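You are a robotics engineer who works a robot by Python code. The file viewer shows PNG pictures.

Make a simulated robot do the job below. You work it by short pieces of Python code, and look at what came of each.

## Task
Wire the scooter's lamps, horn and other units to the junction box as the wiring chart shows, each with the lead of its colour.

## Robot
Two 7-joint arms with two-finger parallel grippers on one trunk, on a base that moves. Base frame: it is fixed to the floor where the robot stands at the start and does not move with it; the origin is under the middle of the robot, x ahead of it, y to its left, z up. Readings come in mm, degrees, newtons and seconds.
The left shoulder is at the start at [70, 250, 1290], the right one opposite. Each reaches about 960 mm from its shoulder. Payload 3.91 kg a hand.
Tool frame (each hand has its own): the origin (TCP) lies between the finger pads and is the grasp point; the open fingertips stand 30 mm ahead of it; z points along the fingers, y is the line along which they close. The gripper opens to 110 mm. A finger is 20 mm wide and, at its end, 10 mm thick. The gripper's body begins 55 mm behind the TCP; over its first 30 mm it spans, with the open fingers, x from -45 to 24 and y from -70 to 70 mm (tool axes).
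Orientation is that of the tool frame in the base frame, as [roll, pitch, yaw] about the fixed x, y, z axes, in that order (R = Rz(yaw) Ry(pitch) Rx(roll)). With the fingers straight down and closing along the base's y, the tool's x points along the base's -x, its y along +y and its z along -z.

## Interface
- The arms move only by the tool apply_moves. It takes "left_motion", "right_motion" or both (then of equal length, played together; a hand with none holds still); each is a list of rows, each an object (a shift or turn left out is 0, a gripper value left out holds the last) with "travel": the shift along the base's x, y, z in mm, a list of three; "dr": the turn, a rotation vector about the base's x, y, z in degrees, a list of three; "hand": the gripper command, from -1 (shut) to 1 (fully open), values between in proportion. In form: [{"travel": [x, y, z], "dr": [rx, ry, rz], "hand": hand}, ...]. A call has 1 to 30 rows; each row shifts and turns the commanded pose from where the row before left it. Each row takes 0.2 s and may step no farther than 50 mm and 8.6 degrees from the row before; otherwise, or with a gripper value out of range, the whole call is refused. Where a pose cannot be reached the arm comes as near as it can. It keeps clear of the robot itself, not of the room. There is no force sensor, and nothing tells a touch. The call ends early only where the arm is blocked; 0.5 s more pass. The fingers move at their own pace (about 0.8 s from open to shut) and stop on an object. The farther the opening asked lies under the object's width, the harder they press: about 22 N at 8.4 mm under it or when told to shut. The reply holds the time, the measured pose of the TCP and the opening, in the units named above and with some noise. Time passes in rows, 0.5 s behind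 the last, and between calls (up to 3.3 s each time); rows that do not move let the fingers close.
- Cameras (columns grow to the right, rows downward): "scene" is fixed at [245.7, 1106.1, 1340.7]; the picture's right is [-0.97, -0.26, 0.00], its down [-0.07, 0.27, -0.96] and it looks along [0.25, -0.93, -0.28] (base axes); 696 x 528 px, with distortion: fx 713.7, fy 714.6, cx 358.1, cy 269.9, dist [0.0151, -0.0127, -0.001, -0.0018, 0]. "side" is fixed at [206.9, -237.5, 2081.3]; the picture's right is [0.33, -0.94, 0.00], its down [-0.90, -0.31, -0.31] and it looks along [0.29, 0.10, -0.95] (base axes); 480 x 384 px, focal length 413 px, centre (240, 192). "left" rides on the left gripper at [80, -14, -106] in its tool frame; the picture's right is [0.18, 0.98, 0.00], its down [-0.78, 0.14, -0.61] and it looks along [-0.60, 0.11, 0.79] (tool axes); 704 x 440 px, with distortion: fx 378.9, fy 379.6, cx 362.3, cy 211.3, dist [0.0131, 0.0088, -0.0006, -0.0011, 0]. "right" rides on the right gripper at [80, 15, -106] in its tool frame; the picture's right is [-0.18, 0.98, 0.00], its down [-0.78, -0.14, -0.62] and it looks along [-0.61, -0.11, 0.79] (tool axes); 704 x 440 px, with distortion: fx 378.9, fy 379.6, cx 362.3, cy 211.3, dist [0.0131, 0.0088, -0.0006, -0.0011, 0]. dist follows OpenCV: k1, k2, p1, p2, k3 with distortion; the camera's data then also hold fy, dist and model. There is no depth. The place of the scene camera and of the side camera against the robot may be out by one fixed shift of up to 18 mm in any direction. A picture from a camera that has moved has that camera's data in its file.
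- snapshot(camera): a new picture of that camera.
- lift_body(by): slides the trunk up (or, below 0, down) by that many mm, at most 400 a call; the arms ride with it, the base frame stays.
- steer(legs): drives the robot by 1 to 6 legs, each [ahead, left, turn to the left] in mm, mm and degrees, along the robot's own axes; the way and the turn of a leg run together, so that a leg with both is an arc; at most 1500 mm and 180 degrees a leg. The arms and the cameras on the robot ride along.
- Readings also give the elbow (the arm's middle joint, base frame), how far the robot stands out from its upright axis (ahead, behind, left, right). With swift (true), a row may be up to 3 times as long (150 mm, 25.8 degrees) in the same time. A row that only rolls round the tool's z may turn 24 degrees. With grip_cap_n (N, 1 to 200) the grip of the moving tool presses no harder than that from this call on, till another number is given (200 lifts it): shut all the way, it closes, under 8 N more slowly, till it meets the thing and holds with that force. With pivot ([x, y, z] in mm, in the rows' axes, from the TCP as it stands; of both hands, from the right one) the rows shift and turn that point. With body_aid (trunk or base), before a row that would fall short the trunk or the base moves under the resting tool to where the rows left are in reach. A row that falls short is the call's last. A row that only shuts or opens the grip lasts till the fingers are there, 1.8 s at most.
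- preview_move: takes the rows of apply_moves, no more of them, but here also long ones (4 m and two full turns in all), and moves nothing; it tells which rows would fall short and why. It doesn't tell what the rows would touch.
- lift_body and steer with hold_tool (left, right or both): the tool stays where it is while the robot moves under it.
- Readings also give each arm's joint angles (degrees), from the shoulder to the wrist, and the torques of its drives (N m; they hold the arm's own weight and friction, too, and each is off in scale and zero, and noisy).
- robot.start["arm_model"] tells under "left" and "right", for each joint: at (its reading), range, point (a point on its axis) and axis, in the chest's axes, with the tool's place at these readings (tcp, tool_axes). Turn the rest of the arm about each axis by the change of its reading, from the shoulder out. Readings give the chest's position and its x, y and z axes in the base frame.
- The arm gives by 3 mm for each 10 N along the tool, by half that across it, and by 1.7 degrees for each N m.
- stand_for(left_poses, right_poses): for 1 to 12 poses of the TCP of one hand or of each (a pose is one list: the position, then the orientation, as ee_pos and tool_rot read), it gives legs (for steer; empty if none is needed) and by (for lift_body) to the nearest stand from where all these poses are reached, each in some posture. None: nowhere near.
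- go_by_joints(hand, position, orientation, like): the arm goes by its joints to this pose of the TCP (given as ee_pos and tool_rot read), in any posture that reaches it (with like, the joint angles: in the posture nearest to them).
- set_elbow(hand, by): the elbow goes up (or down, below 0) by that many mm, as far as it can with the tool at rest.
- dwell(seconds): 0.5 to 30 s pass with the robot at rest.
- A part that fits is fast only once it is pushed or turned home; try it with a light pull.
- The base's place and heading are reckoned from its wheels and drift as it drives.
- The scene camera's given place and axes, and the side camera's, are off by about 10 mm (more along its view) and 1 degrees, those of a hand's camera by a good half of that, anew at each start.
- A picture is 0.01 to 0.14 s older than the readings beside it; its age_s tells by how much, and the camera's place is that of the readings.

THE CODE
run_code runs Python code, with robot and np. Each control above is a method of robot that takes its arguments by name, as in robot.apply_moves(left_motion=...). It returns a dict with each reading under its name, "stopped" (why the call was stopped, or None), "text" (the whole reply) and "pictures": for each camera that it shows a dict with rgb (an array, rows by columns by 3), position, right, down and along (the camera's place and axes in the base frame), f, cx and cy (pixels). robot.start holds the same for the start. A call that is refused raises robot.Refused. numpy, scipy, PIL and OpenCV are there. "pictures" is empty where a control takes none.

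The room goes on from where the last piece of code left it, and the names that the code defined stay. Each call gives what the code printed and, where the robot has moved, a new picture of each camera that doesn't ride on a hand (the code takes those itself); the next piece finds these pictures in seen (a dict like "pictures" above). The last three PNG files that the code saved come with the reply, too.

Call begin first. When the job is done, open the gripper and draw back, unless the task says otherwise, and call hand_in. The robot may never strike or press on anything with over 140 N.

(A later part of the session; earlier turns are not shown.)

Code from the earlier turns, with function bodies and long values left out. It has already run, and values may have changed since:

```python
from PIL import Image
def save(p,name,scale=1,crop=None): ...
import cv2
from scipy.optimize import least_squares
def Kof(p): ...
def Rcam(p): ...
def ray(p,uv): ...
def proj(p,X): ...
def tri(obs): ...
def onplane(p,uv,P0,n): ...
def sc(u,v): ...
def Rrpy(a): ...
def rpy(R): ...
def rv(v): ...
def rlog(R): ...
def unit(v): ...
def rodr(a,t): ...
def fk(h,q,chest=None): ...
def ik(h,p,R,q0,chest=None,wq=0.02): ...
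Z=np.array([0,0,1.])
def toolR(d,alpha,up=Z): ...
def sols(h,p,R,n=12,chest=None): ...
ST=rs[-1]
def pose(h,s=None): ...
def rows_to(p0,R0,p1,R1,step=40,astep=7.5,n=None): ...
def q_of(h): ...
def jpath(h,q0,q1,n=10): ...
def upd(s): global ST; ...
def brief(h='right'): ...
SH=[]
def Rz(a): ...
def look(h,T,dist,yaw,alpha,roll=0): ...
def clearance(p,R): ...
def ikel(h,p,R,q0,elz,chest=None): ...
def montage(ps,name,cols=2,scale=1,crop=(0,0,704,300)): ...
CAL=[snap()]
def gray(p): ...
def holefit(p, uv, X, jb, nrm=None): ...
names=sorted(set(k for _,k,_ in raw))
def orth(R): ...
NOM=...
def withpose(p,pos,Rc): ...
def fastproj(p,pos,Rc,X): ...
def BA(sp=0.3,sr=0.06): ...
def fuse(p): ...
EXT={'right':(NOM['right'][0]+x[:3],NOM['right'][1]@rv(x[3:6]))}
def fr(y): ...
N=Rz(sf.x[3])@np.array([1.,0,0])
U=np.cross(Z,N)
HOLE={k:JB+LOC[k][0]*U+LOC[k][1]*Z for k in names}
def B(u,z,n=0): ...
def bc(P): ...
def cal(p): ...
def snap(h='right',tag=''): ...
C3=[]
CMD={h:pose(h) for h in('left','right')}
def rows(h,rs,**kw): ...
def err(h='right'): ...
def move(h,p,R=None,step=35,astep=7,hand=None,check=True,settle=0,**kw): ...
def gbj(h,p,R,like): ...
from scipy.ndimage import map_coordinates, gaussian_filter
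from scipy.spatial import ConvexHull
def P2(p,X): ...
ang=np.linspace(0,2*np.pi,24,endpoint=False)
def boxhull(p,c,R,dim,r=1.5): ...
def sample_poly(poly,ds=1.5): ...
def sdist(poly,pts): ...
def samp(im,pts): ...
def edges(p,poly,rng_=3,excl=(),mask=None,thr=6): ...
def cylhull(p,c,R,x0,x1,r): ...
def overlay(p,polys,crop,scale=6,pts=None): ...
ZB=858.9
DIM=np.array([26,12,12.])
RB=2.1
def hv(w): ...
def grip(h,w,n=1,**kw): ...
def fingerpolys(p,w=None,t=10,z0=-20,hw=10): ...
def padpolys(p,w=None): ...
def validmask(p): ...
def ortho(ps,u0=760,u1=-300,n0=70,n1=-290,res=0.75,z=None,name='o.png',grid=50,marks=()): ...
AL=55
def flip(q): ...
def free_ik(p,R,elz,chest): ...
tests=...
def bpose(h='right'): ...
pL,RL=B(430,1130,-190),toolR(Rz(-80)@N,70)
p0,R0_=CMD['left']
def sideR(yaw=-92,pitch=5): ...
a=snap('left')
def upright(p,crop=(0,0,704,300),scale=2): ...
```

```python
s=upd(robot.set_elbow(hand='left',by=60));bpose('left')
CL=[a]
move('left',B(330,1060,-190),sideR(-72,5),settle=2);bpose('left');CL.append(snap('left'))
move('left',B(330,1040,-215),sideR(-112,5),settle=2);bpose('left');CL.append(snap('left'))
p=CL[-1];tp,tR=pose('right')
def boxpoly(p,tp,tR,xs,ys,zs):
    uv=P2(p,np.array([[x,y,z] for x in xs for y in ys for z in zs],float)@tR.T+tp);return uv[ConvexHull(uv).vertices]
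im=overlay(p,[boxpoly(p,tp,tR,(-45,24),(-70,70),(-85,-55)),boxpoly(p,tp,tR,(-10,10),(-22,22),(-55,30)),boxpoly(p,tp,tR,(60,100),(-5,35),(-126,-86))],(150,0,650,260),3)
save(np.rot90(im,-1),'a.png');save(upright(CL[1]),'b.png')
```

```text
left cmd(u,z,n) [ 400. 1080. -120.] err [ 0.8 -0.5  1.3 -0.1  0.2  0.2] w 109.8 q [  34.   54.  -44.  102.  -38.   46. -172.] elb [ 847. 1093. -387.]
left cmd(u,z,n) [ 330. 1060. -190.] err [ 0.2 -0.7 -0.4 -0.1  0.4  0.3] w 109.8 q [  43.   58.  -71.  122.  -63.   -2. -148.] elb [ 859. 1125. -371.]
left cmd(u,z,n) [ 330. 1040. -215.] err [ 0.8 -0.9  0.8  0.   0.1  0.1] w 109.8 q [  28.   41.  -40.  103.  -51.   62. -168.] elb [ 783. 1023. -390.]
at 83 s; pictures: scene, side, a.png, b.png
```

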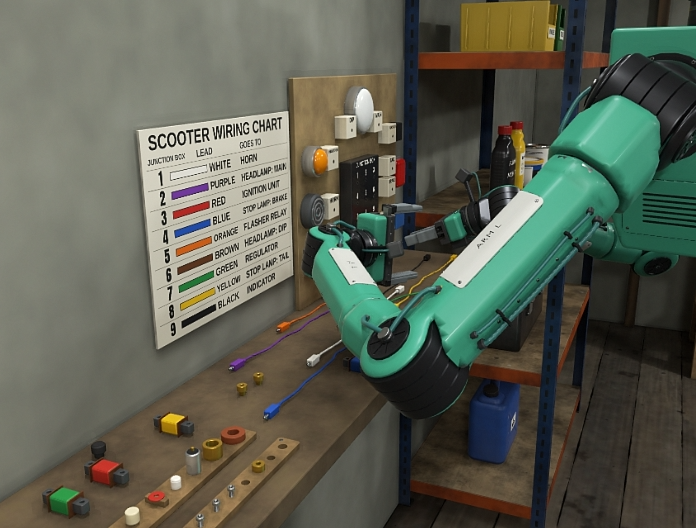

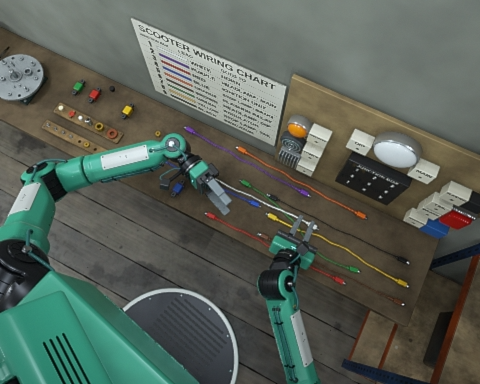

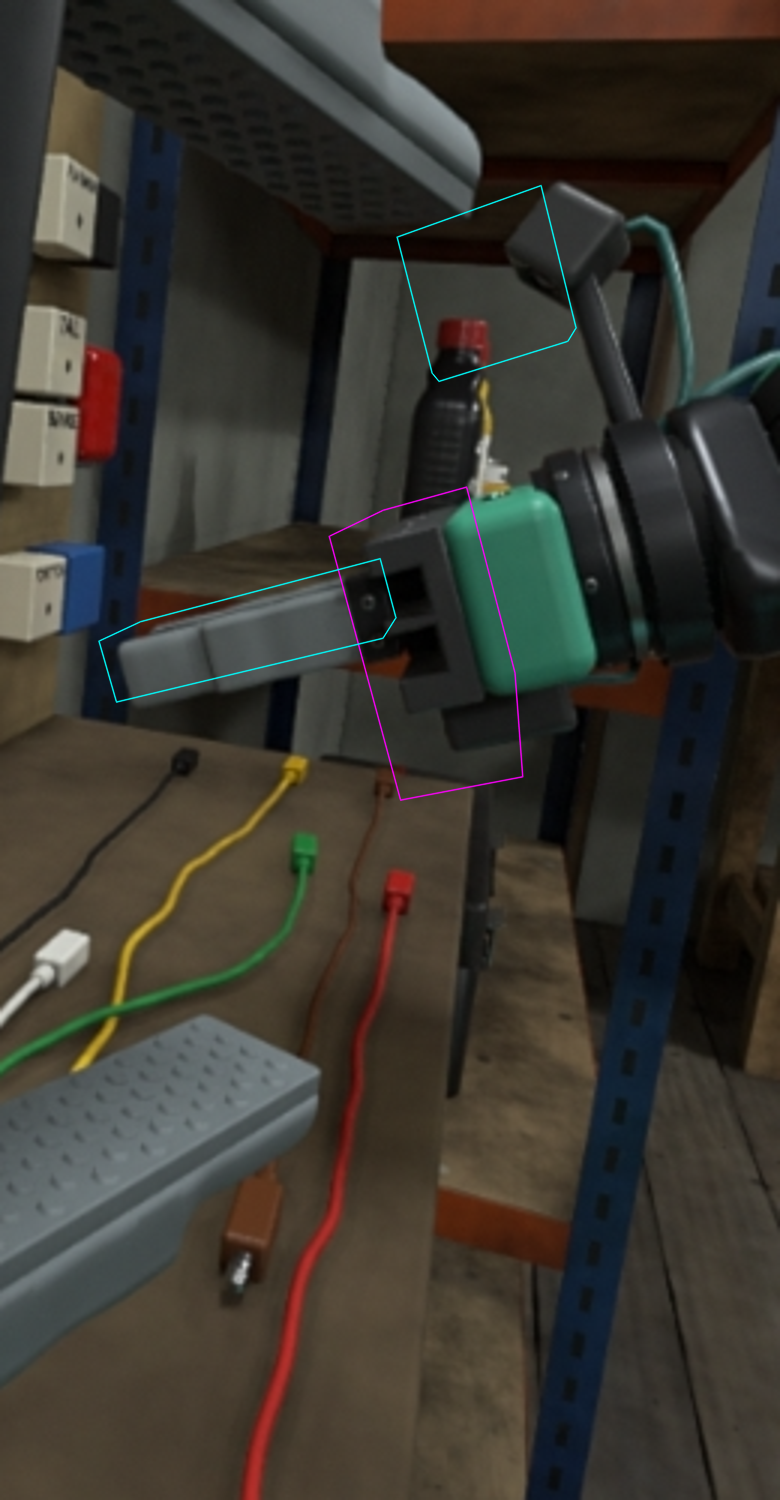

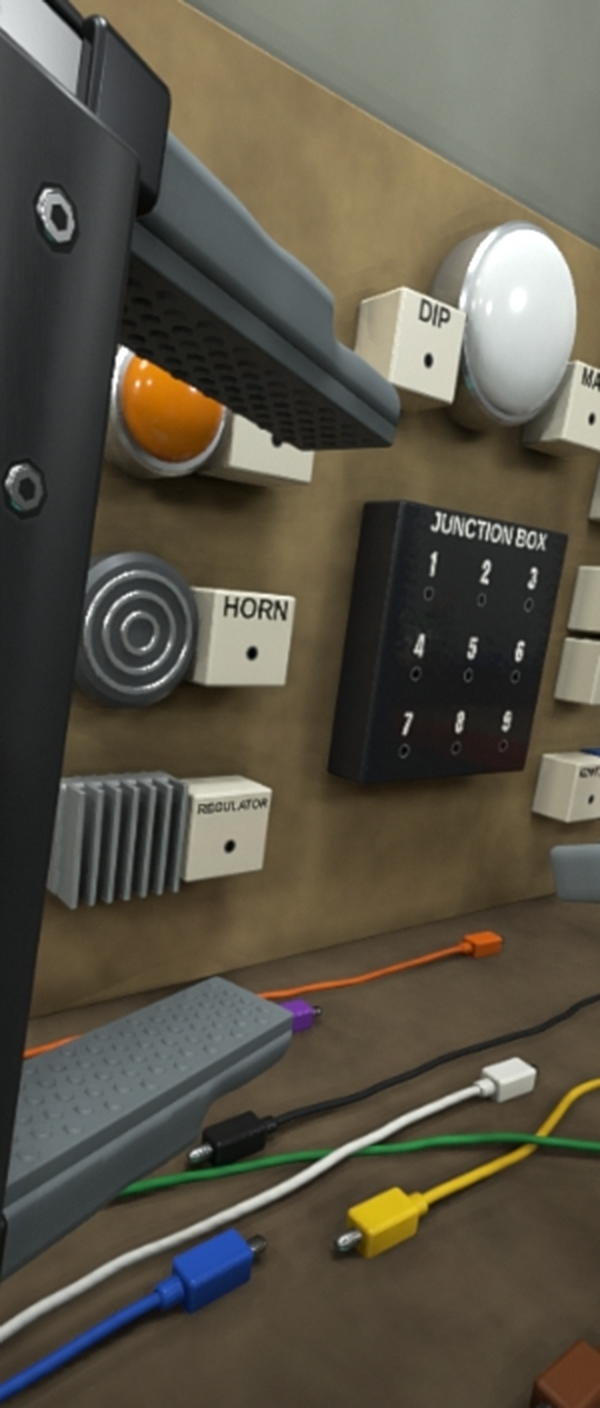

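```python
import warnings;warnings.filterwarnings('ignore')
ls=[p for p in SH if p['cam']=='left']
NOM['left']=(np.mean([p['tR_r'].T@(p['raw'][0]-p['tp_r']) for p in ls],0),orth(np.mean([p['tR_r'].T@p['raw'][1] for p in ls],0)))
print(NOM['left'])
def hole_template(p,k,r=None):
    X=HOLE[k];c=P2(p,X)[0];J=np.array([P2(p,X+U)[0]-c,P2(p,X+Z)[0]-c]).T;Ji=np.linalg.inv(J)
    r=r or int(np.ceil(np.abs(J).sum(1).max()*4.6))+1
    vv,uu=np.mgrid[-r:r+1,-r:r+1];T=np.zeros(uu.shape)
    for a in(-.33,0,.33):
        for b in(-.33,0,.33):
            d=np.linalg.norm(np.stack([uu+a,vv+b],-1)@Ji.T,axis=-1)
            T+=np.where(d<2.95,8,np.where(d<3.9,95,22)) if k.isdigit() else np.where(d<2.95,8,np.where(d<3.9,85,155))
    return c,gaussian_filter(T/9,0.6).astype(np.float32),r
def findholes(p,win=5,skip=(),thr=0.72):
    g=gray(p).astype(np.float32);m=validmask(p);out={}
    for k in names:
        if k in skip: continue
        if (HOLE[k]-p['position'])@p['along']<40: continue
        c=P2(p,HOLE[k])[0]
        if not(0<c[0]<704 and 0<c[1]<440): continue
        c,T,r=hole_template(p,k);u0,v0=int(round(c[0])),int(round(c[1]));R_=r+win
        if u0-R_<0 or v0-R_<0 or u0+R_>=704 or v0+R_>=440 or not m[v0,u0]: continue
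        cc=cv2.matchTemplate(g[v0-R_:v0+R_+1,u0-R_:u0+R_+1],T,cv2.TM_CCOEFF_NORMED);j,i=np.unravel_index(cc.argmax(),cc.shape)
        if cc.max()<thr or i in(0,2*win) or j in(0,2*win): continue
        def sub(a,b,c_): return 0.5*(a-c_)/(a-2*b+c_)
        out[k]=(np.array([u0+i-win+sub(*cc[j,i-1:i+2]),v0+j-win+sub(*cc[j-1:j+2,i])]),float(cc.max()))
    return out
for p in CL:
    fuse(p);f=findholes(p,9,thr=0.6);p['holes']=f;print({k:(v[0]-P2(p,HOLE[k])[0]).round(1).tolist()+[round(v[1],2)] for k,v in f.items()})
def fl(x):
    c=NOM['left'][0]+x[:3];Rc=NOM['left'][1]@rv(x[3:6]);res=[];dv=x[6:].reshape(-1,6)
    for p,d in zip(CL,dv):
        R=rv(d[3:])@p['tR'];t=p['tp']+d[:3]
        for k,(uv,_) in p['holes'].items(): res.append(fastproj(p,t+R@c,R@Rc,HOLE[k])[0]-uv)
    return np.r_[np.concatenate(res)/0.2,dv[:,:3].ravel()/0.45,dv[:,3:].ravel()/0.05,x[:3]/5,x[3:6]/0.7]
s=least_squares(fl,np.zeros(24),loss='soft_l1');print(s.x[:6],s.x[6:].reshape(-1,6),np.median(np.abs(s.fun)))
EXT['left']=(NOM['left'][0]+s.x[:3],NOM['left'][1]@rv(s.x[3:6]))
def locate(p,skip=(),win=5,sp=0.5,sr=0.06,verbose=True):
    f=findholes(p,win,skip);c,Rc=EXT[p['cam']];tp,tR=p.setdefault('tp0',p['tp']),p.setdefault('tR0',p['tR'])
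    if not f:
        if verbose: print('no holes')
        return None
    ks=list(f);X=np.array([HOLE[k] for k in ks]);uv=np.array([f[k][0] for k in ks])
    def g(d):
        R=rv(d[3:])@tR;return np.r_[(fastproj(p,tp+d[:3]+R@c,R@Rc,X)-uv).ravel()/0.15,d[:3]/sp,d[3:]/sr]
    s=least_squares(g,np.zeros(6),loss='cauchy',f_scale=2.5)
    s=least_squares(g,least_squares(g,np.zeros(6),loss='soft_l1').x,loss='cauchy',f_scale=2.5)
    p['tp']=tp+s.x[:3];p['tR']=rv(s.x[3:])@tR;cal(p);e=np.linalg.norm(s.fun[:-6].reshape(-1,2),axis=1)*0.15
    if verbose: print('locate',dict(zip(ks,e.round(2).tolist())),'shift',s.x.round(2))
    return ks
for p in CL: cal(p);locate(p)
for p in CAL[:4]: locate(p)
```

```text
(array([  80.54,  -13.7 , -106.53]), array([[ 0.18, -0.78, -0.61],
       [ 0.98,  0.14,  0.11],
       [-0.  , -0.62,  0.79]]))
{'1': [0.3, -6.7, 0.85], '2': [0.5, -6.4, 0.94], '3': [0.0, 5.9, 0.88], '4': [0.9, -6.3, 0.75], '5': [1.0, -6.1, 0.86], '6': [2.7, 6.3, 0.8], '7': [1.3, -6.0, 0.79], '9': [5.0, 6.7, 0.76], 'horn': [0.8, -6.6, 0.99], 'ind': [-0.7, -7.6, 0.99], 'main': [-0.4, -6.9, 0.71], 'reg': [1.9, -5.7, 0.96]}
{'1': [0.7, -8.1, 0.89], '2': [1.1, -8.1, 0.78], '3': [1.1, -8.2, 0.91], '4': [1.1, -7.5, 0.78], '5': [1.3, -7.7, 0.87], '6': [1.6, -7.5, 0.87], '7': [1.5, -7.3, 0.88], '8': [1.6, -7.3, 0.77], '9': [1.8, -7.4, 0.87], 'horn': [0.7, -7.2, 0.98], 'reg': [1.9, -6.2, 0.97]}
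{'ign': [1.1, -4.1, 0.74]}
[-6.97  0.43  1.24 -0.23 -0.05 -0.3 ] [[-0.01 -0.04 -0.34  0.03  0.01 -0.02]
 [-0.09 -0.09  0.15 -0.02 -0.    0.  ]
 [ 0.19  0.02  0.13 -0.01 -0.01  0.02]] 0.337649136143268
locate {'1': 0.14, '2': 0.01, '4': 0.01, '5': 0.11, '7': 0.05, '8': 0.08, 'horn': 0.05, 'ind': 0.07, 'reg': 0.04} shift [-0.21  0.01 -0.26  0.05 -0.    0.02]
locate {'1': 0.09, '2': 0.16, '3': 0.06, '4': 0.21, '5': 0.07, '6': 0.25, '7': 0.15, '8': 0.17, '9': 0.11, 'dip': 0.15, 'horn': 0.07, 'reg': 0.17} shift [-0.29  0.06  0.18 -0.02 -0.    0.02]
locate {'brake': 0.18, 'ign': 0.2, 'tail': 0.05} shift [ 0.36 -0.02  0.04 -0.01  0.02  0.05]
locate {'1': 0.07, '2': 0.04, '3': 0.17, '4': 0.14, '5': 0.13, '6': 0.2, '8': 0.09, '9': 0.15, 'brake': 0.13, 'horn': 0.07} shift [-0.95  0.3   0.25 -0.07  0.01  0.02]
locate {'1': 0.03, '2': 0.09, '3': 0.07, '4': 0.1, '5': 0.09, '6': 0.06, '7': 0.18, '8': 0.07, '9': 0.03, 'brake': 0.12, 'horn': 0.12, 'ind': 0.06} shift [-0.55  0.    0.02 -0.08  0.02  0.01]
locate {'1': 0.06, '2': 0.08, '3': 0.11, '4': 0.11, '5': 0.1, '6': 0.05, '7': 0.05, '8': 0.11, '9': 0.02, 'brake': 0.08, 'horn': 0.04} shift [ 0.15  0.1  -0.42 -0.03  0.03  0.06]
locate {'1': 0.2, '2': 0.13, '3': 0.09, '5': 0.03, '6': 0.07, '9': 0.01, 'brake': 0.19, 'horn': 0.25} shift [ 0.04 -0.07  0.61 -0.04  0.04 -0.04]
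at 83 s; pictures: none, as the robot has not moved
```

```python
YC=0.6
def boxhull3(p,c,R,dim=DIM,r=RB):
    cs=np.array([[a,b,d] for a in(-1,1) for b in(-1,1) for d in(-1,1)])*(np.array(dim)/2-r)@R.T+c
    v=unit(c-p['position']);e1=unit(np.cross(v,p['down']));e2=np.cross(v,e1)
    X=(cs[:,None]+(r*(np.outer(np.cos(ang),e1)+np.outer(np.sin(ang),e2)))[None]).reshape(-1,3)
    uv=P2(p,X);i=ConvexHull(uv).vertices;return uv[i],X[i]
def hits(o,X,tp,tR,lo,hi):
    a=tR.T@(o-tp);b=(X-tp)@tR;d=b-a;d[np.abs(d)<1e-9]=1e-9
    t0=(np.array(lo)-a)/d;t1=(np.array(hi)-a)/d;tn=np.minimum(t0,t1).max(1);tf=np.maximum(t0,t1).min(1)
    return (tn<tf)&(tn<1)&(tf>0)
def occl(o,X,hand):
    tp,tR,w=hand;m=np.zeros(len(X),bool)
    for s in(-1,1):
        for (y0,y1,z0,z1,xx) in((-0.6,11,-55,31,11),(-0.6,17,-55,7,11.5)):
            ys=sorted([YC+s*(w/2+y0),YC+s*(w/2+y1)]);m|=hits(o,X,tp,tR,[-xx,ys[0],z0],[xx,ys[1],z1])
    m|=hits(o,X,tp,tR,[-46,-70,-120],[25,70,-54]);return m
def edges3(p,c,R,rng_,hands=(),thr=8,excl=()):
    im=p.setdefault('sm',gaussian_filter(np.asarray(p['rgb']).astype(float)**0.7*5.27,(0.5,0.5,0)))
    poly,X=boxhull3(p,c,R);e=np.roll(poly,-1,0)-poly;l=np.linalg.norm(e,axis=1);s=np.r_[0,np.cumsum(l)];t=np.arange(0,s[-1],1.2)
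    i=np.searchsorted(s,t,side='right')-1;fr_=((t-s[i])/l[i])[:,None];pt=poly[i]+e[i]*fr_;n=np.c_[e[i,1],-e[i,0]]/l[i][:,None];X3=X[i]+(np.roll(X,-1,0)-X)[i]*fr_
    ok=np.ones(len(pt),bool)
    for hd in hands: ok&=~occl(np.array(p['position']),X3,hd)
    for ex in[cylhull(p,c,R,13,23,2.8),cylhull(p,c,R,-21,-13,3.8)]+list(excl): ok&=sdist(ex,pt)>1.0
    pt,n=pt[ok],n[ok]
    if len(pt)==0: return np.zeros((0,2))
    t=np.arange(-rng_-0.5,rng_+0.51,0.25);pr=samp(im,pt[:,None]+n[:,None]*t[None,:,None]);g=np.linalg.norm(pr[:,4:]-pr[:,:-4],axis=2);tt=t[2:-2]
    j=(g*np.exp(-0.5*(tt/(rng_*0.9))**2)).argmax(1);out=[]
    for k in range(len(pt)):
        while 0<j[k]<len(tt)-1 and max(g[k,j[k]-1],g[k,j[k]+1])>g[k,j[k]]: j[k]+=1 if g[k,j[k]+1]>g[k,j[k]-1] else -1
        if j[k]==0 or j[k]==len(tt)-1 or g[k,j[k]]<thr: continue
        lo,hi=max(0,j[k]-3),min(len(tt),j[k]+4);w=np.maximum(g[k,lo:hi]-0.6*g[k,j[k]],0);out.append(pt[k]+n[k]*(w@tt[lo:hi])/w.sum())
    return np.array(out).reshape(-1,2)
def handof(p): return (p['tp'],p['tR'],p['w'])
def fitplug(ps,c0,R0,sig,ranges=(5,4,3,2,1.5),hands=None,start=None):
    # sig: prior sigmas for [x,y,z,roll,pitch,yaw] in the plug frame
    sig=np.array(sig,float);d=np.zeros(6) if start is None else np.array(start,float)
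    hands=[handof(p) for p in ps] if hands is None else hands
    g=lambda d:(c0+R0@d[:3],R0@rv(d[3:]))
    for rg in ranges:
        E=[edges3(p,*g(d),rg,hands) for p in ps]
        def f(d):
            r=np.concatenate([sdist(boxhull3(p,*g(d))[0],e) for p,e in zip(ps,E)])/(0.25+0.12*rg)
            return np.r_[np.sign(r)*np.sqrt(np.log1p(r*r))*0.8,d/sig]
        s=least_squares(f,d,diff_step=None,max_nfev=25);d=s.x
    r=np.concatenate([sdist(boxhull3(p,*g(d))[0],e) for p,e in zip(ps,E)])
    return (*g(d),d,E,(len(r),round(float(np.median(np.abs(r))),2),round(float(np.mean(np.abs(r)<0.5)),2)))
def plugR(yaw): # yaw: pin direction, degrees to the left of N
    x=Rz(yaw)@N;return np.array([x,np.cross(Z,x),Z]).T
def yawof(R): return float(np.degrees(np.arctan2(R[:,0]@U,R[:,0]@N)))
def showplug(p,c,R,E=None,half=60,scale=5,extra=()):
    u,v=P2(p,c)[0];u=int(np.clip(u,half,704-half));v=int(np.clip(v,half,440-half))
    im=overlay(p,[boxhull3(p,c,R)[0],cylhull(p,c,R,13,23,2.4)]+list(extra),(u-half,v-half,u+half,v+half),scale,E)
    if p['cam']=='left' and p['right'][2]<-0.7: im=np.rot90(im,-1)
    return im
def coarse(p,c,yaw,dr=8,dy=12):
    im=gaussian_filter(np.asarray(p['rgb']).astype(float)**0.7*5.27,(1,1,0));best=(-1,None)
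    for y in np.arange(yaw-dy,yaw+dy+1,4.):
        R=plugR(y);poly,_=boxhull3(p,c,R);pt,n=sample_poly(poly,2.5);c2=P2(p,c)[0]
        offs=np.array([[a,b] for a in np.arange(-dr,dr+.1,0.8) for b in np.arange(-dr,dr+.1,0.8)]);C=c+offs[:,:1]*U+offs[:,1:]*N;sh=P2(p,C)-c2
        q=pt[None]+sh[:,None];g=np.linalg.norm(samp(im,q+n[None]*1.2)-samp(im,q-n[None]*1.2),axis=2);scv=np.sqrt(g).mean(1);k=scv.argmax()
        if scv[k]>best[0]: best=(scv[k],C[k],y)
    return best[1],best[2]
def findplug(p,u,n,yaw,dr=8,dy=12,sig=(3,3,0.3,2,2,6)):
    c,y=coarse(p,B(u,ZB+6,n),yaw,dr,dy);c,R,d,E,st=fitplug([p],c,plugR(y),sig,(3,2.5,2,1.5))
    print('plug',bc(c).round(1),'yaw',round(yawof(R),1),'d',d.round(1),st);return c,R,E
def grasppose(c,yaw,alpha,low=1.8,fx=4,flipped=False):
    d=Rz(yaw)@N;R=toolR(d,alpha)
    F=np.array([c[0],c[1],ZB+low+10*abs(np.sin(np.radians(alpha)))])+fx*d
    if flipped: R=R@rv([0,0,180])
    return F-R@np.array([0,YC,30.]),R
BIAS={'right':np.zeros(3),'left':np.zeros(3)}
def shot(h='right',loc=False,gain=0.6,**kw):
    p=snap(h)
    if loc: locate(p,**kw)
    BIAS[h]=(1-gain)*BIAS[h]+gain*(p['tp']-CMD[h][0]);return p
def go(p,R=None,h='right',**kw): return move(h,np.array(p)-BIAS[h],R,**kw)
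def LEFT_AWAY(): move('left',B(520,1130,-170),sideR(-80,5))
LEFT_AWAY();bpose('left')
g,R=grasppose(B(-204,ZB+6,-85),-90,60)
move('right',B(-100,1000,-170),toolR(Rz(-40)@N,60));bpose()
move('right',B(-150,950,-110),R);bpose()
move('right',g+Z*35+U*15,R,settle=1);bpose()
p=shot(gain=1);c,Rp,E=findplug(p,-204,-85,-90)
save(p,'a.png',1.5);save(showplug(p,c,Rp,E),'b.png')
```

```text
left cmd(u,z,n) [ 520. 1130. -170.] err [-1.4 -0.8  0.2 -0.2  0.3 -0.2] w 109.8 q [  -2.   58.    1.  117.  -48.   49. -158.] elb [ 897. 1077. -515.]
move err [ 2.1  4.3 -1.5 -0.2 -0.1  0.2]
right cmd(u,z,n) [-100. 1000. -170.] err [ 2.1  4.3 -1.5 -0.2 -0.1  0.2] w 24.1 q [  19.   30.  -28.  114.  -15.  -83. -122.] elb [-134.  964. -611.]
move err [-0.2  3.6 -1.2 -0.1  0.3  0.1]
right cmd(u,z,n) [-150.  950. -110.] err [-0.2  3.6 -1.2 -0.1  0.3  0.1] w 24.1 q [  36.   10.  -26.   73.  -39. -104.  -97.] elb [ -34.  981. -473.]
move err [ 0.4  4.5 -2.3 -0.2  0.3 -0. ]
right cmd(u,z,n) [-167.   919.4  -84.4] err [ 0.4  4.5 -2.3 -0.2  0.3 -0. ] w 24.1 q [ 39.   9. -26.  63. -38. -98. -93.] elb [ -30.  995. -458.]
plug [-194.6  864.9  -91.9] yaw -91.6 d [-2.2 -0.5 -0.   0.1  0.1 -1.6] (12, 0.08, 0.92)
Traceback (most recent call last):
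  File "code26", line 85, in <module>
    save(p,'a.png',1.5);save(showplug(p,c,Rp,E),'b.png')
                             ~~~~~~~~^^^^^^^^^^
  File "code26", line 53, in showplug
    im=overlay(p,[boxhull3(p,c,R)[0],cylhull(p,c,R,13,23,2.4)]+list(extra),(u-half,v-half,u+half,v+half),scale,E)
  File "code18", line 40, in overlay
    for q in pts: cv2.circle(im,tuple(int(v) for v in T(q)),16,(255,0,0),-1,cv2.LINE_AA,4)
                                ~~~~~^^^^^^^^^^^^^^^^^^^^^^
  File "code18", line 40, in <genexpr>
    for q in pts: cv2.circle(im,tuple(int(v) for v in T(q)),16,(255,0,0),-1,cv2.LINE_AA,4)
                                      ~~~^^^
TypeError: only length-1 arrays can be converted to Python scalars
at 90 s; pictures: scene, side, a.png
```

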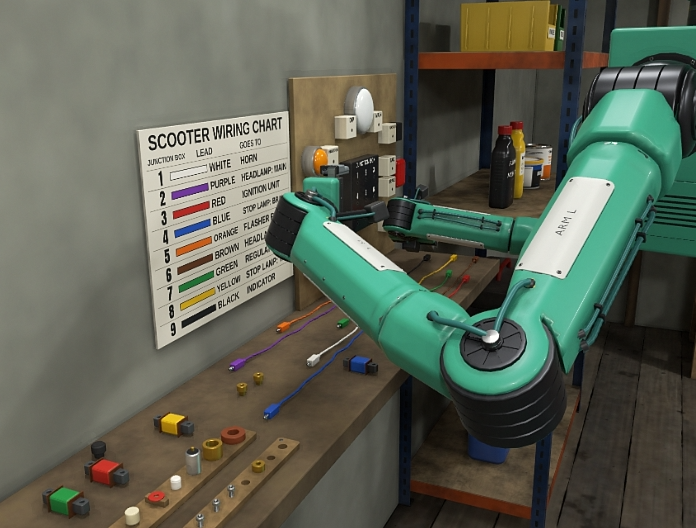

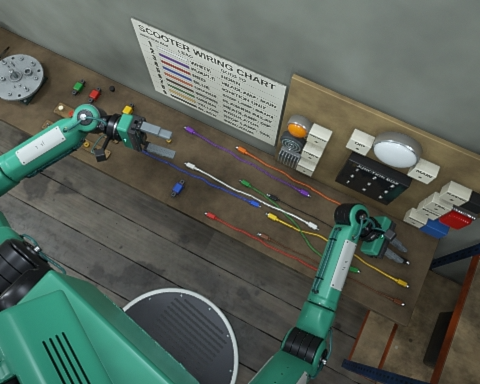

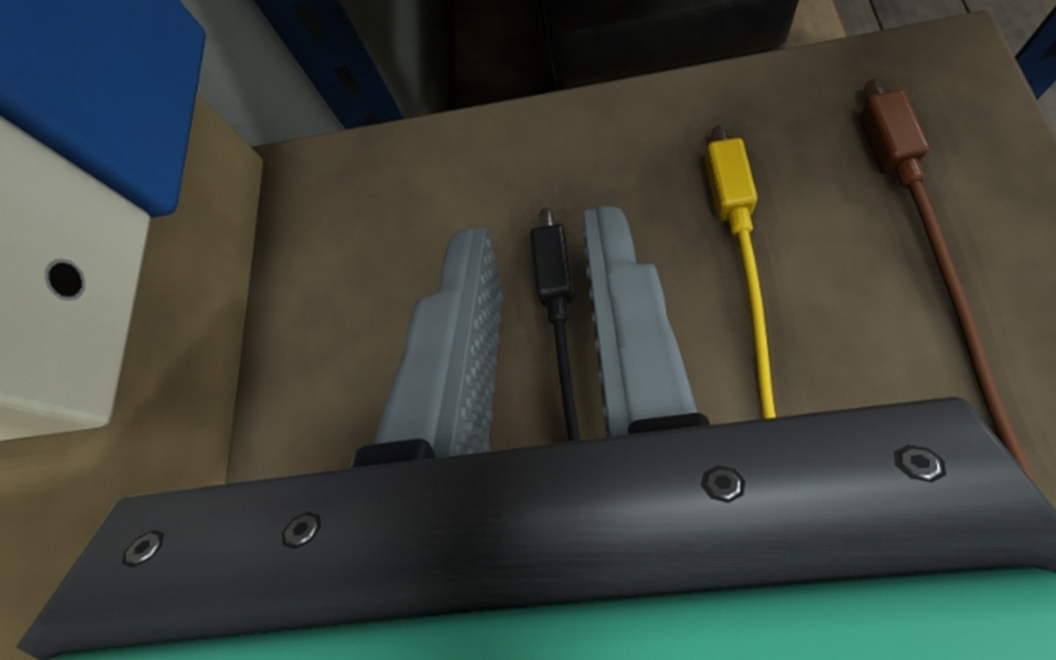

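```python
def feat(rgb):
    x=np.log(np.asarray(rgb,float)+12);m=x.mean(-1,keepdims=True);return np.concatenate([(x-m)*2.0,m*0.8],-1)
COL={}
for k,(u,n),pp in[('green',(320,-85),C3[0]),('black',(220,-87),C3[0]),('white',(76,-113),C3[1]),('blue',(263,-132),C3[0]),('yellow',(196,-144),C3[0]),('brown',(190,-211),C3[0]),('red',(-60,-227),C3[1]),('purple',(143,-28),C3[1]),('orange',(-42,-14),CAL[3])]:
    COL[k]=np.median(samp(np.asarray(pp['rgb']).astype(float),P2(pp,np.array([B(u+a,ZB+9,n) for a in(-6,-3,0,3,6)]))),0)
print(COL)
def coarse(p,c,yaw,col,dr=8,dy=12):
    D=np.minimum(np.linalg.norm(feat(gaussian_filter(np.asarray(p['rgb']).astype(float),(0.7,0.7,0)))-feat(COL[col]),axis=2),1.2);m=validmask(p);best=(-9,None)
    st=max(0.8,dr/14);offs=np.array([[a,b] for a in np.arange(-dr,dr+.1,st) for b in np.arange(-dr,dr+.1,st)]);C=c+offs[:,:1]*U+offs[:,1:]*N;sh=P2(p,C)-P2(p,c)[0]
    S=lambda I,q,o=1:map_coordinates(I,[q[...,1],q[...,0]],order=o,mode='nearest')
    for y in np.arange(yaw-dy,yaw+dy+1,4.):
        poly,_=boxhull3(p,c,plugR(y));pt,n=sample_poly(poly,2.5);q=pt[None]+sh[:,None];k_=1.5*max(1,st)
        v=S(m,q,0)*(S(D,q+n[None]*k_)-S(D,q-n[None]*k_));scv=v.mean(1)-0.2*S(D,q-n[None]*4).mean(1);k=scv.argmax()
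        if scv[k]>best[0]: best=(scv[k],C[k],y)
    return best[1],best[2]
def findplug(p,col,u,n,yaw,dr=10,dy=12,sig=(3,3,0.3,2,2,6)):
    c,y=coarse(p,B(u,ZB+6,n),yaw,col,dr,dy)
    if dr>14: c,y=coarse(p,c,y,col,4,8)
    c,R,d,E,st=fitplug([p],c,plugR(y),sig,(3,2.5,2,1.5))
    print('plug',bc(c).round(1),'yaw',round(yawof(R),1),'d',d.round(1),st);return c,R,E[0]
c,Rp,E=findplug(p,'black',-204,-85,-90);print(BIAS)
save(showplug(p,c,Rp,E),'b.png')
```

```text
{'green': array([ 51.25, 160.86,  79.39]), 'black': array([46.01, 48.56, 49.58]), 'white': array([219.68, 227.61, 224.  ]), 'blue': array([ 59.06, 107.15, 210.02]), 'yellow': array([230.29, 208.29,  56.26]), 'brown': array([87.86, 58.85, 40.77]), 'red': array([135.96,  25.71,  21.73]), 'purple': array([113.91,  58.65, 164.  ]), 'orange': array([225.91, 116.91,  30.37])}
plug [-208.   864.9  -84.4] yaw -90.2 d [ 0.4  0.2 -0.   3.2 -0.3 -4.2] (68, 0.18, 0.79)
{'right': array([ 0.19,  4.24, -2.05]), 'left': array([0., 0., 0.])}
at 90 s; pictures: b.png
```

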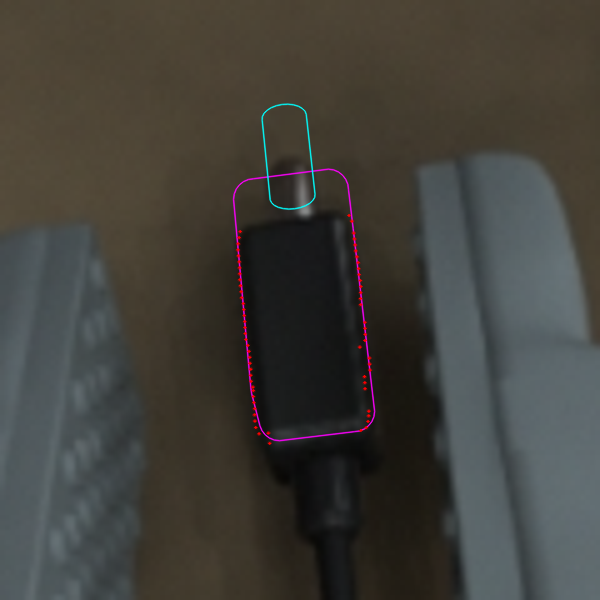

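```python
def findplug(p,col,u,n,yaw,dr=10,dy=12,sig=(3,3,0.3,2,2,6)):
    c,y=coarse(p,B(u,ZB+6,n),yaw,col,dr,dy)
    R=plugR(y);COL['_']=np.median(samp(np.asarray(p['rgb']).astype(float),P2(p,np.array([c+R@[a,b,6] for a in(-6,-3,0,3,6) for b in(-2,0,2)]))),0)
    c,y=coarse(p,c,y,'_',8,8)
    c,R,d,E,st=fitplug([p],c,plugR(y),sig,(3.5,2.5,2,1.5))
    print('plug',bc(c).round(1),'yaw',round(yawof(R),1),'d',d.round(1),st);return c,R,E[0]
c,Rp,E=findplug(p,'black',-204,-85,-90)
save(showplug(p,c,Rp,E),'b.png')
```

```text
plug [-202.9  864.8  -84.4] yaw -89.6 d [ 0.1  0.2 -0.1  2.3  0.3  0.4] (84, 0.17, 0.82)
at 90 s; pictures: b.png
```

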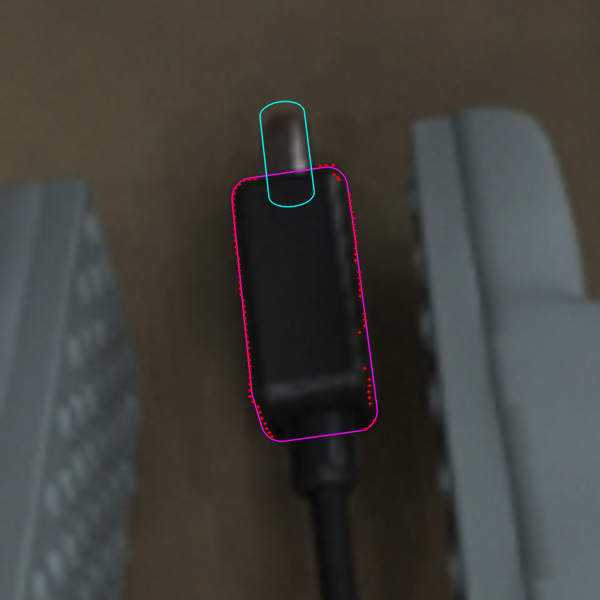

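```python
def descend(c,yaw,alpha=60,col=None,low=1.8,fx=4,flipped=False,refit=True):
    g,R=grasppose(c,yaw,alpha,low,fx,flipped)
    go(g+Z*13,R,step=15,settle=1);p=shot()
    if refit:
        c2,Rp,d,E,st=fitplug([p],c,plugR(yaw),(2,2,0.3,2,2,3),(3.5,2.5,2,1.5));print('refit',d.round(1),st)
        if st[2]>0.55 and np.abs(d[:2]).max()<3: c=c2;yaw=yawof(Rp)
    g,R=grasppose(c,yaw,alpha,low,fx,flipped)
    go(g,R,step=7,settle=1);p=shot(gain=0.4);print('at grasp: off',(p['tp']-g).round(1));return c,yaw,p
def close(**kw):
    rows('right',[{'travel':[0,0,0],'hand':-1}],**kw);rows('right',[{'travel':[0,0,0]}]);print('width',ST['right_gripper_width'])
c,yaw,p1=descend(c,yawof(Rp))
close();p2=shot(gain=0.3)
c2,R2,d,E,st=fitplug([p2],c,plugR(yaw),(1.5,1.5,0.6,2,3,2),(3.5,2.5,2,1.5));print(d,st)
montage([showplug(p1,c,plugR(yaw)),showplug(p2,c2,R2,E[0])],'m.png',crop=None)
print(p2['tR'].T@(c2-p2['tp']))
```

```text
refit [-0.1 -0.5 -0.3  2.2  0.4  0.6] (108, 0.25, 0.73)
at grasp: off [-0.3 -1.4  0.4]
width 11.2
[ 0.86  0.15  0.14  0.02 -0.4  -0.1 ] (11, 0.07, 1.0)
[-6.64  0.38 29.64]
at 93 s; pictures: scene, side, m.png
```

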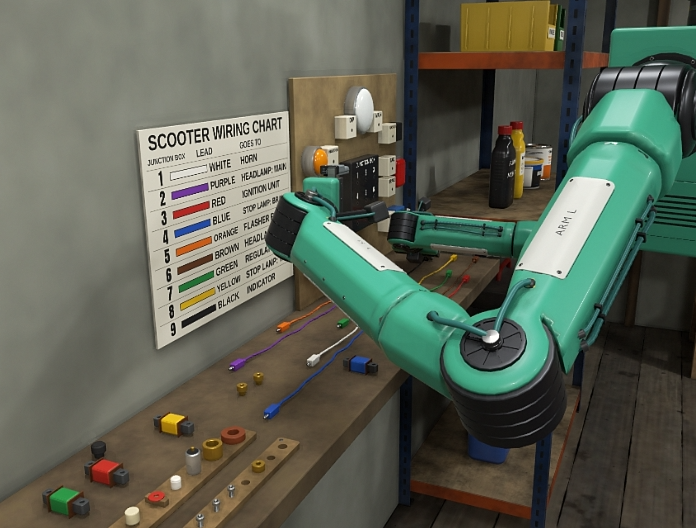

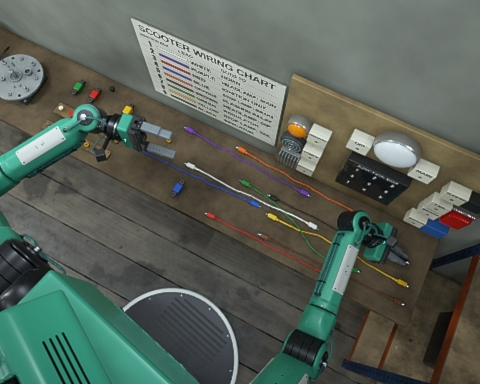

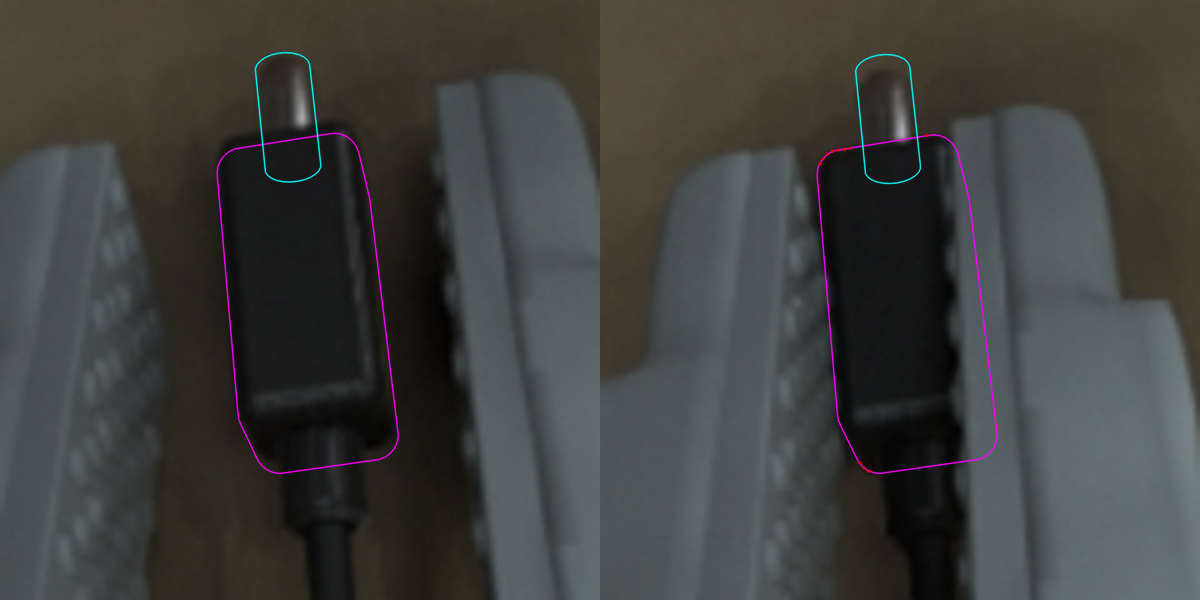

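```python
def occl(o,X,hand):
    tp,tR,w=hand;m=np.zeros(len(X),bool);w=max(w,12.4)
    for s in(-1,1):
        side=s*((tR.T@(o-tp))[1]-YC)>w/2   # camera is beyond this finger's pad
        y0=-1.2 if side else 0.3
        for (y1,z1,xx) in((11,31,11),(17,7,11.5)):
            ys=sorted([YC+s*(w/2+y0),YC+s*(w/2+y1)]);m|=hits(o,X,tp,tR,[-xx,ys[0],-55],[xx,ys[1],z1])
    m|=hits(o,X,tp,tR,[-46,-70,-120],[25,70,-54]);return m
def sethold(p,c,R):
    global HOLD
    ct=p['tR'].T@(c-p['tp']);Rt=p['tR'].T@R
    x=unit(Rt[:,0]*[1,0,1]);y=np.array([0,np.sign(Rt[1,1]),0]);HOLD=(np.array([ct[0],YC,ct[2]]),np.array([x,y,np.cross(x,y)]).T)
    print('hold',ct.round(2),'pitch',round(np.degrees(np.arctan2(x[2],x[0])),1))
sethold(p2,c2,R2)
def toolfor(c,Rp):
    R=Rp@HOLD[1].T;return c-R@HOLD[0],R
def plugnow(p): return p['tp']+p['tR']@HOLD[0],p['tR']@HOLD[1]
def carry(c,yaw,**kw):
    t,R=toolfor(c,plugR(yaw));return go(t,R,**kw)
def pre(k,gap): return HOLE[k]-N*(23+gap)
carry(c2+Z*25+U*8,yaw,step=10);p3=shot()
carry(B(-150,930,-100),-70,step=20);bpose()
carry(B(-70,985,-95),-15,step=20,astep=5);bpose()
carry(pre('9',35),0,step=20,astep=5,settle=1);bpose()
move('left',B(300,1030,-110),sideR(-85,5),settle=2);bpose('left')
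pr=shot(loc=True);pl=shot('left',loc=True)
save(pr,'a.png',1.5);save(upright(pl),'b.png')
```

```text
hold [-6.64  0.38 29.64] pitch 59.8
move err [ 1.3  3.9  0.6 -0.3  0.2 -0.1]
right cmd(u,z,n) [-132.4  951.5 -107. ] err [ 1.3  3.9  0.6 -0.3  0.2 -0.1] w 11.2 q [  31.   16.  -29.   86.  -32.  -94. -106.] elb [ -63.  965. -513.]
right cmd(u,z,n) [ -67.2 1006.5 -116.3] err [-0.4  2.5 -1.  -0.3 -0.2 -0.1] w 11.2 q [  24.   35.  -31.  110.    4.  -64. -135.] elb [-172.  994. -601.]
move err [ 2.4  2.8 -0.4 -0.1  0.  -0.3]
right cmd(u,z,n) [ -51.  1021.2  -80.2] err [ 2.4  2.8 -0.4 -0.1  0.  -0.3] w 11.2 q [  32.   38.  -36.  104.   21.  -53. -147.] elb [-195. 1027. -572.]
move err [ 2.9 -2.4 -1.8  0.1  0.2  0.2]
left cmd(u,z,n) [ 300. 1030. -110.] err [ 2.9 -2.4 -1.8  0.1  0.2  0.2] w 109.8 q [  26.   33.  -33.   98.  -69.   43. -157.] elb [ 736.  987. -396.]
locate {'4': 0.12, '9': 0.06, 'ign': 0.13, 'reg': 0.2} shift [-0.25 -0.47  0.35 -0.1   0.07 -0.06]
locate {'1': 0.12, '2': 0.07, '3': 0.26, '4': 0.02, '5': 0.1, '6': 0.18, '7': 0.06, '8': 0.08, 'brake': 0.16, 'dip': 0.06, 'horn': 0.16, 'ign': 0.14, 'main': 0.08, 'reg': 0.11, 'tail': 0.33} shift [-0.54 -0.98  0.64 -0.03  0.07 -0.03]
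at 103 s; pictures: scene, side, a.png, b.png
```

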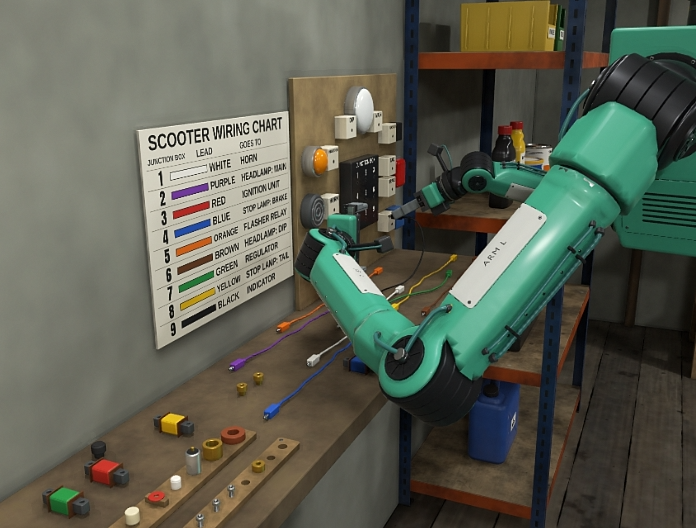

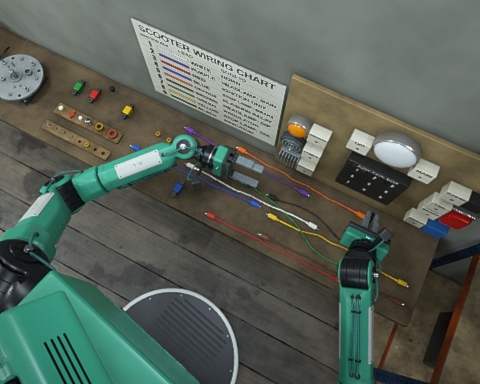

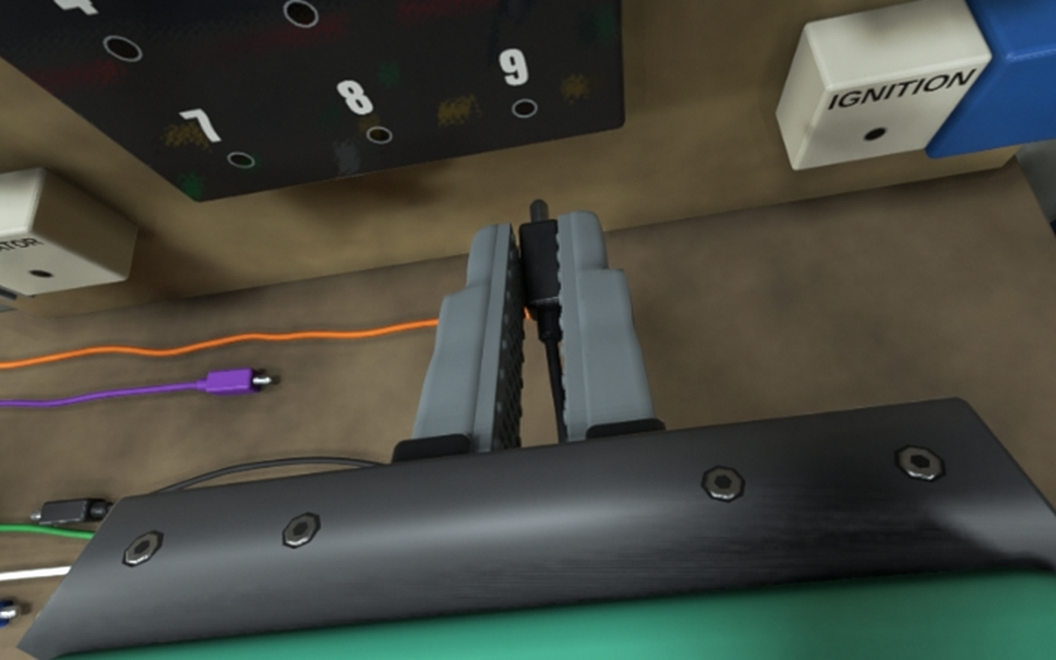

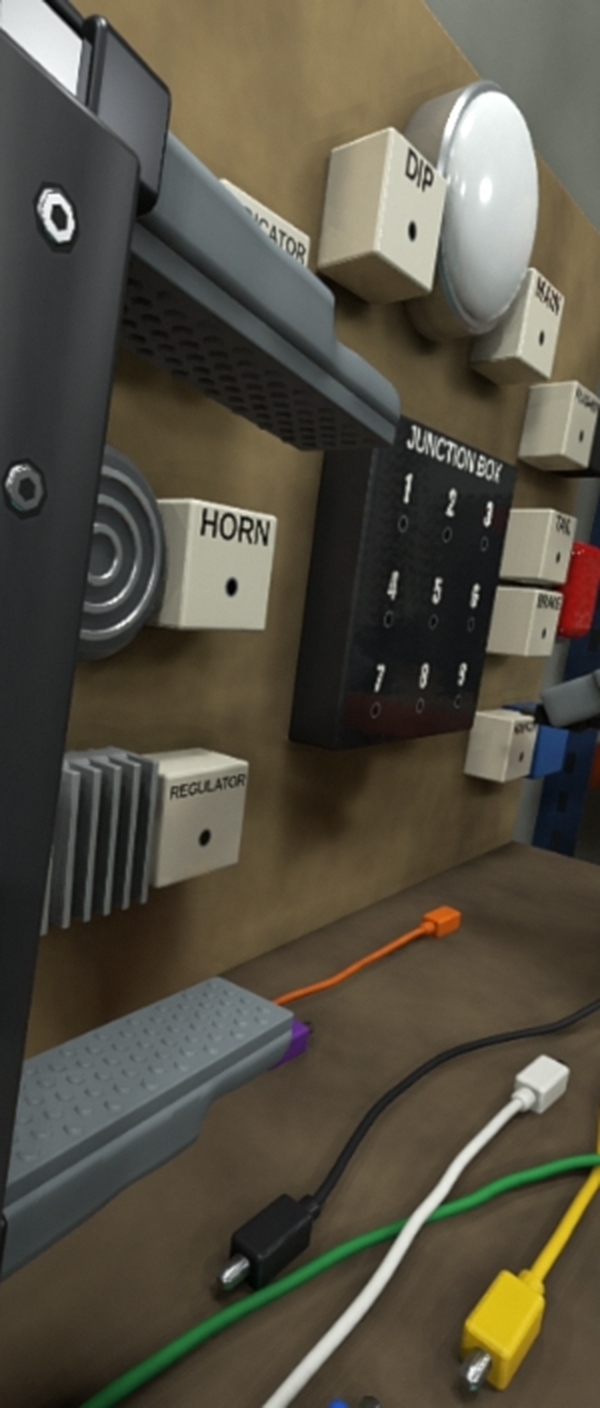

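```python
findholes.__defaults__=(5,(),0.58)
def measure(k,useleft=True,sig=(1,0.4,1,1,2,1),show=True,skip=(),upd_=True):
    pr=shot(loc=True,skip=skip,gain=0.8,verbose=False);ps=[pr];nh=[len(findholes(pr,3,skip))]
    if useleft: pl=shot('left',loc=True,skip=skip,verbose=False);ps.append(pl);nh.append(len(findholes(pl,3,skip)))
    c0,R0=plugnow(pr);c,R,d,E,st=fitplug(ps,c0,R0,sig,(3,2,1.5,1.2),hands=[handof(pr)]*len(ps))
    tip=c+R[:,0]*23;o=tip-HOLE[k]
    print('%s: tip off u %.2f z %.2f n %.2f | yaw %.1f pitch %.1f | d'%(k,o@U,o[2],o@N,yawof(R),np.degrees(np.arcsin(R[2,0]))),d.round(1),st,[len(e) for e in E],'holes',nh)
    if show:
        ims=[]
        for p,e in zip(ps,E):
            ring=P2(p,HOLE[k]+3.5*(np.outer(np.cos(ang),U)+np.outer(np.sin(ang),Z)))
            ims.append(showplug(p,c+R[:,0]*0,R,e,*((60,6) if p['cam']=='right' else (36,10)),extra=[ring]))
        montage(ims,'m.png',crop=None)
    return pr,ps,c,R
move('left',B(290,1030,-105),sideR(-95,5),settle=1)
carry(pre('9',6),0,step=10,settle=2)
pr,ps,c,R=measure('9')
save(upright(ps[1],(150,0,600,230),2.5),'b.png')
```

```text
9: tip off u -0.78 z 1.93 n -6.68 | yaw 0.0 pitch -0.8 | d [-1.  -0.2  1.8 -0.1  0.8  0.1] (71, 0.13, 0.93) [53, 18] holes [6, 11]
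at 105 s; pictures: scene, side, m.png, b.png
```

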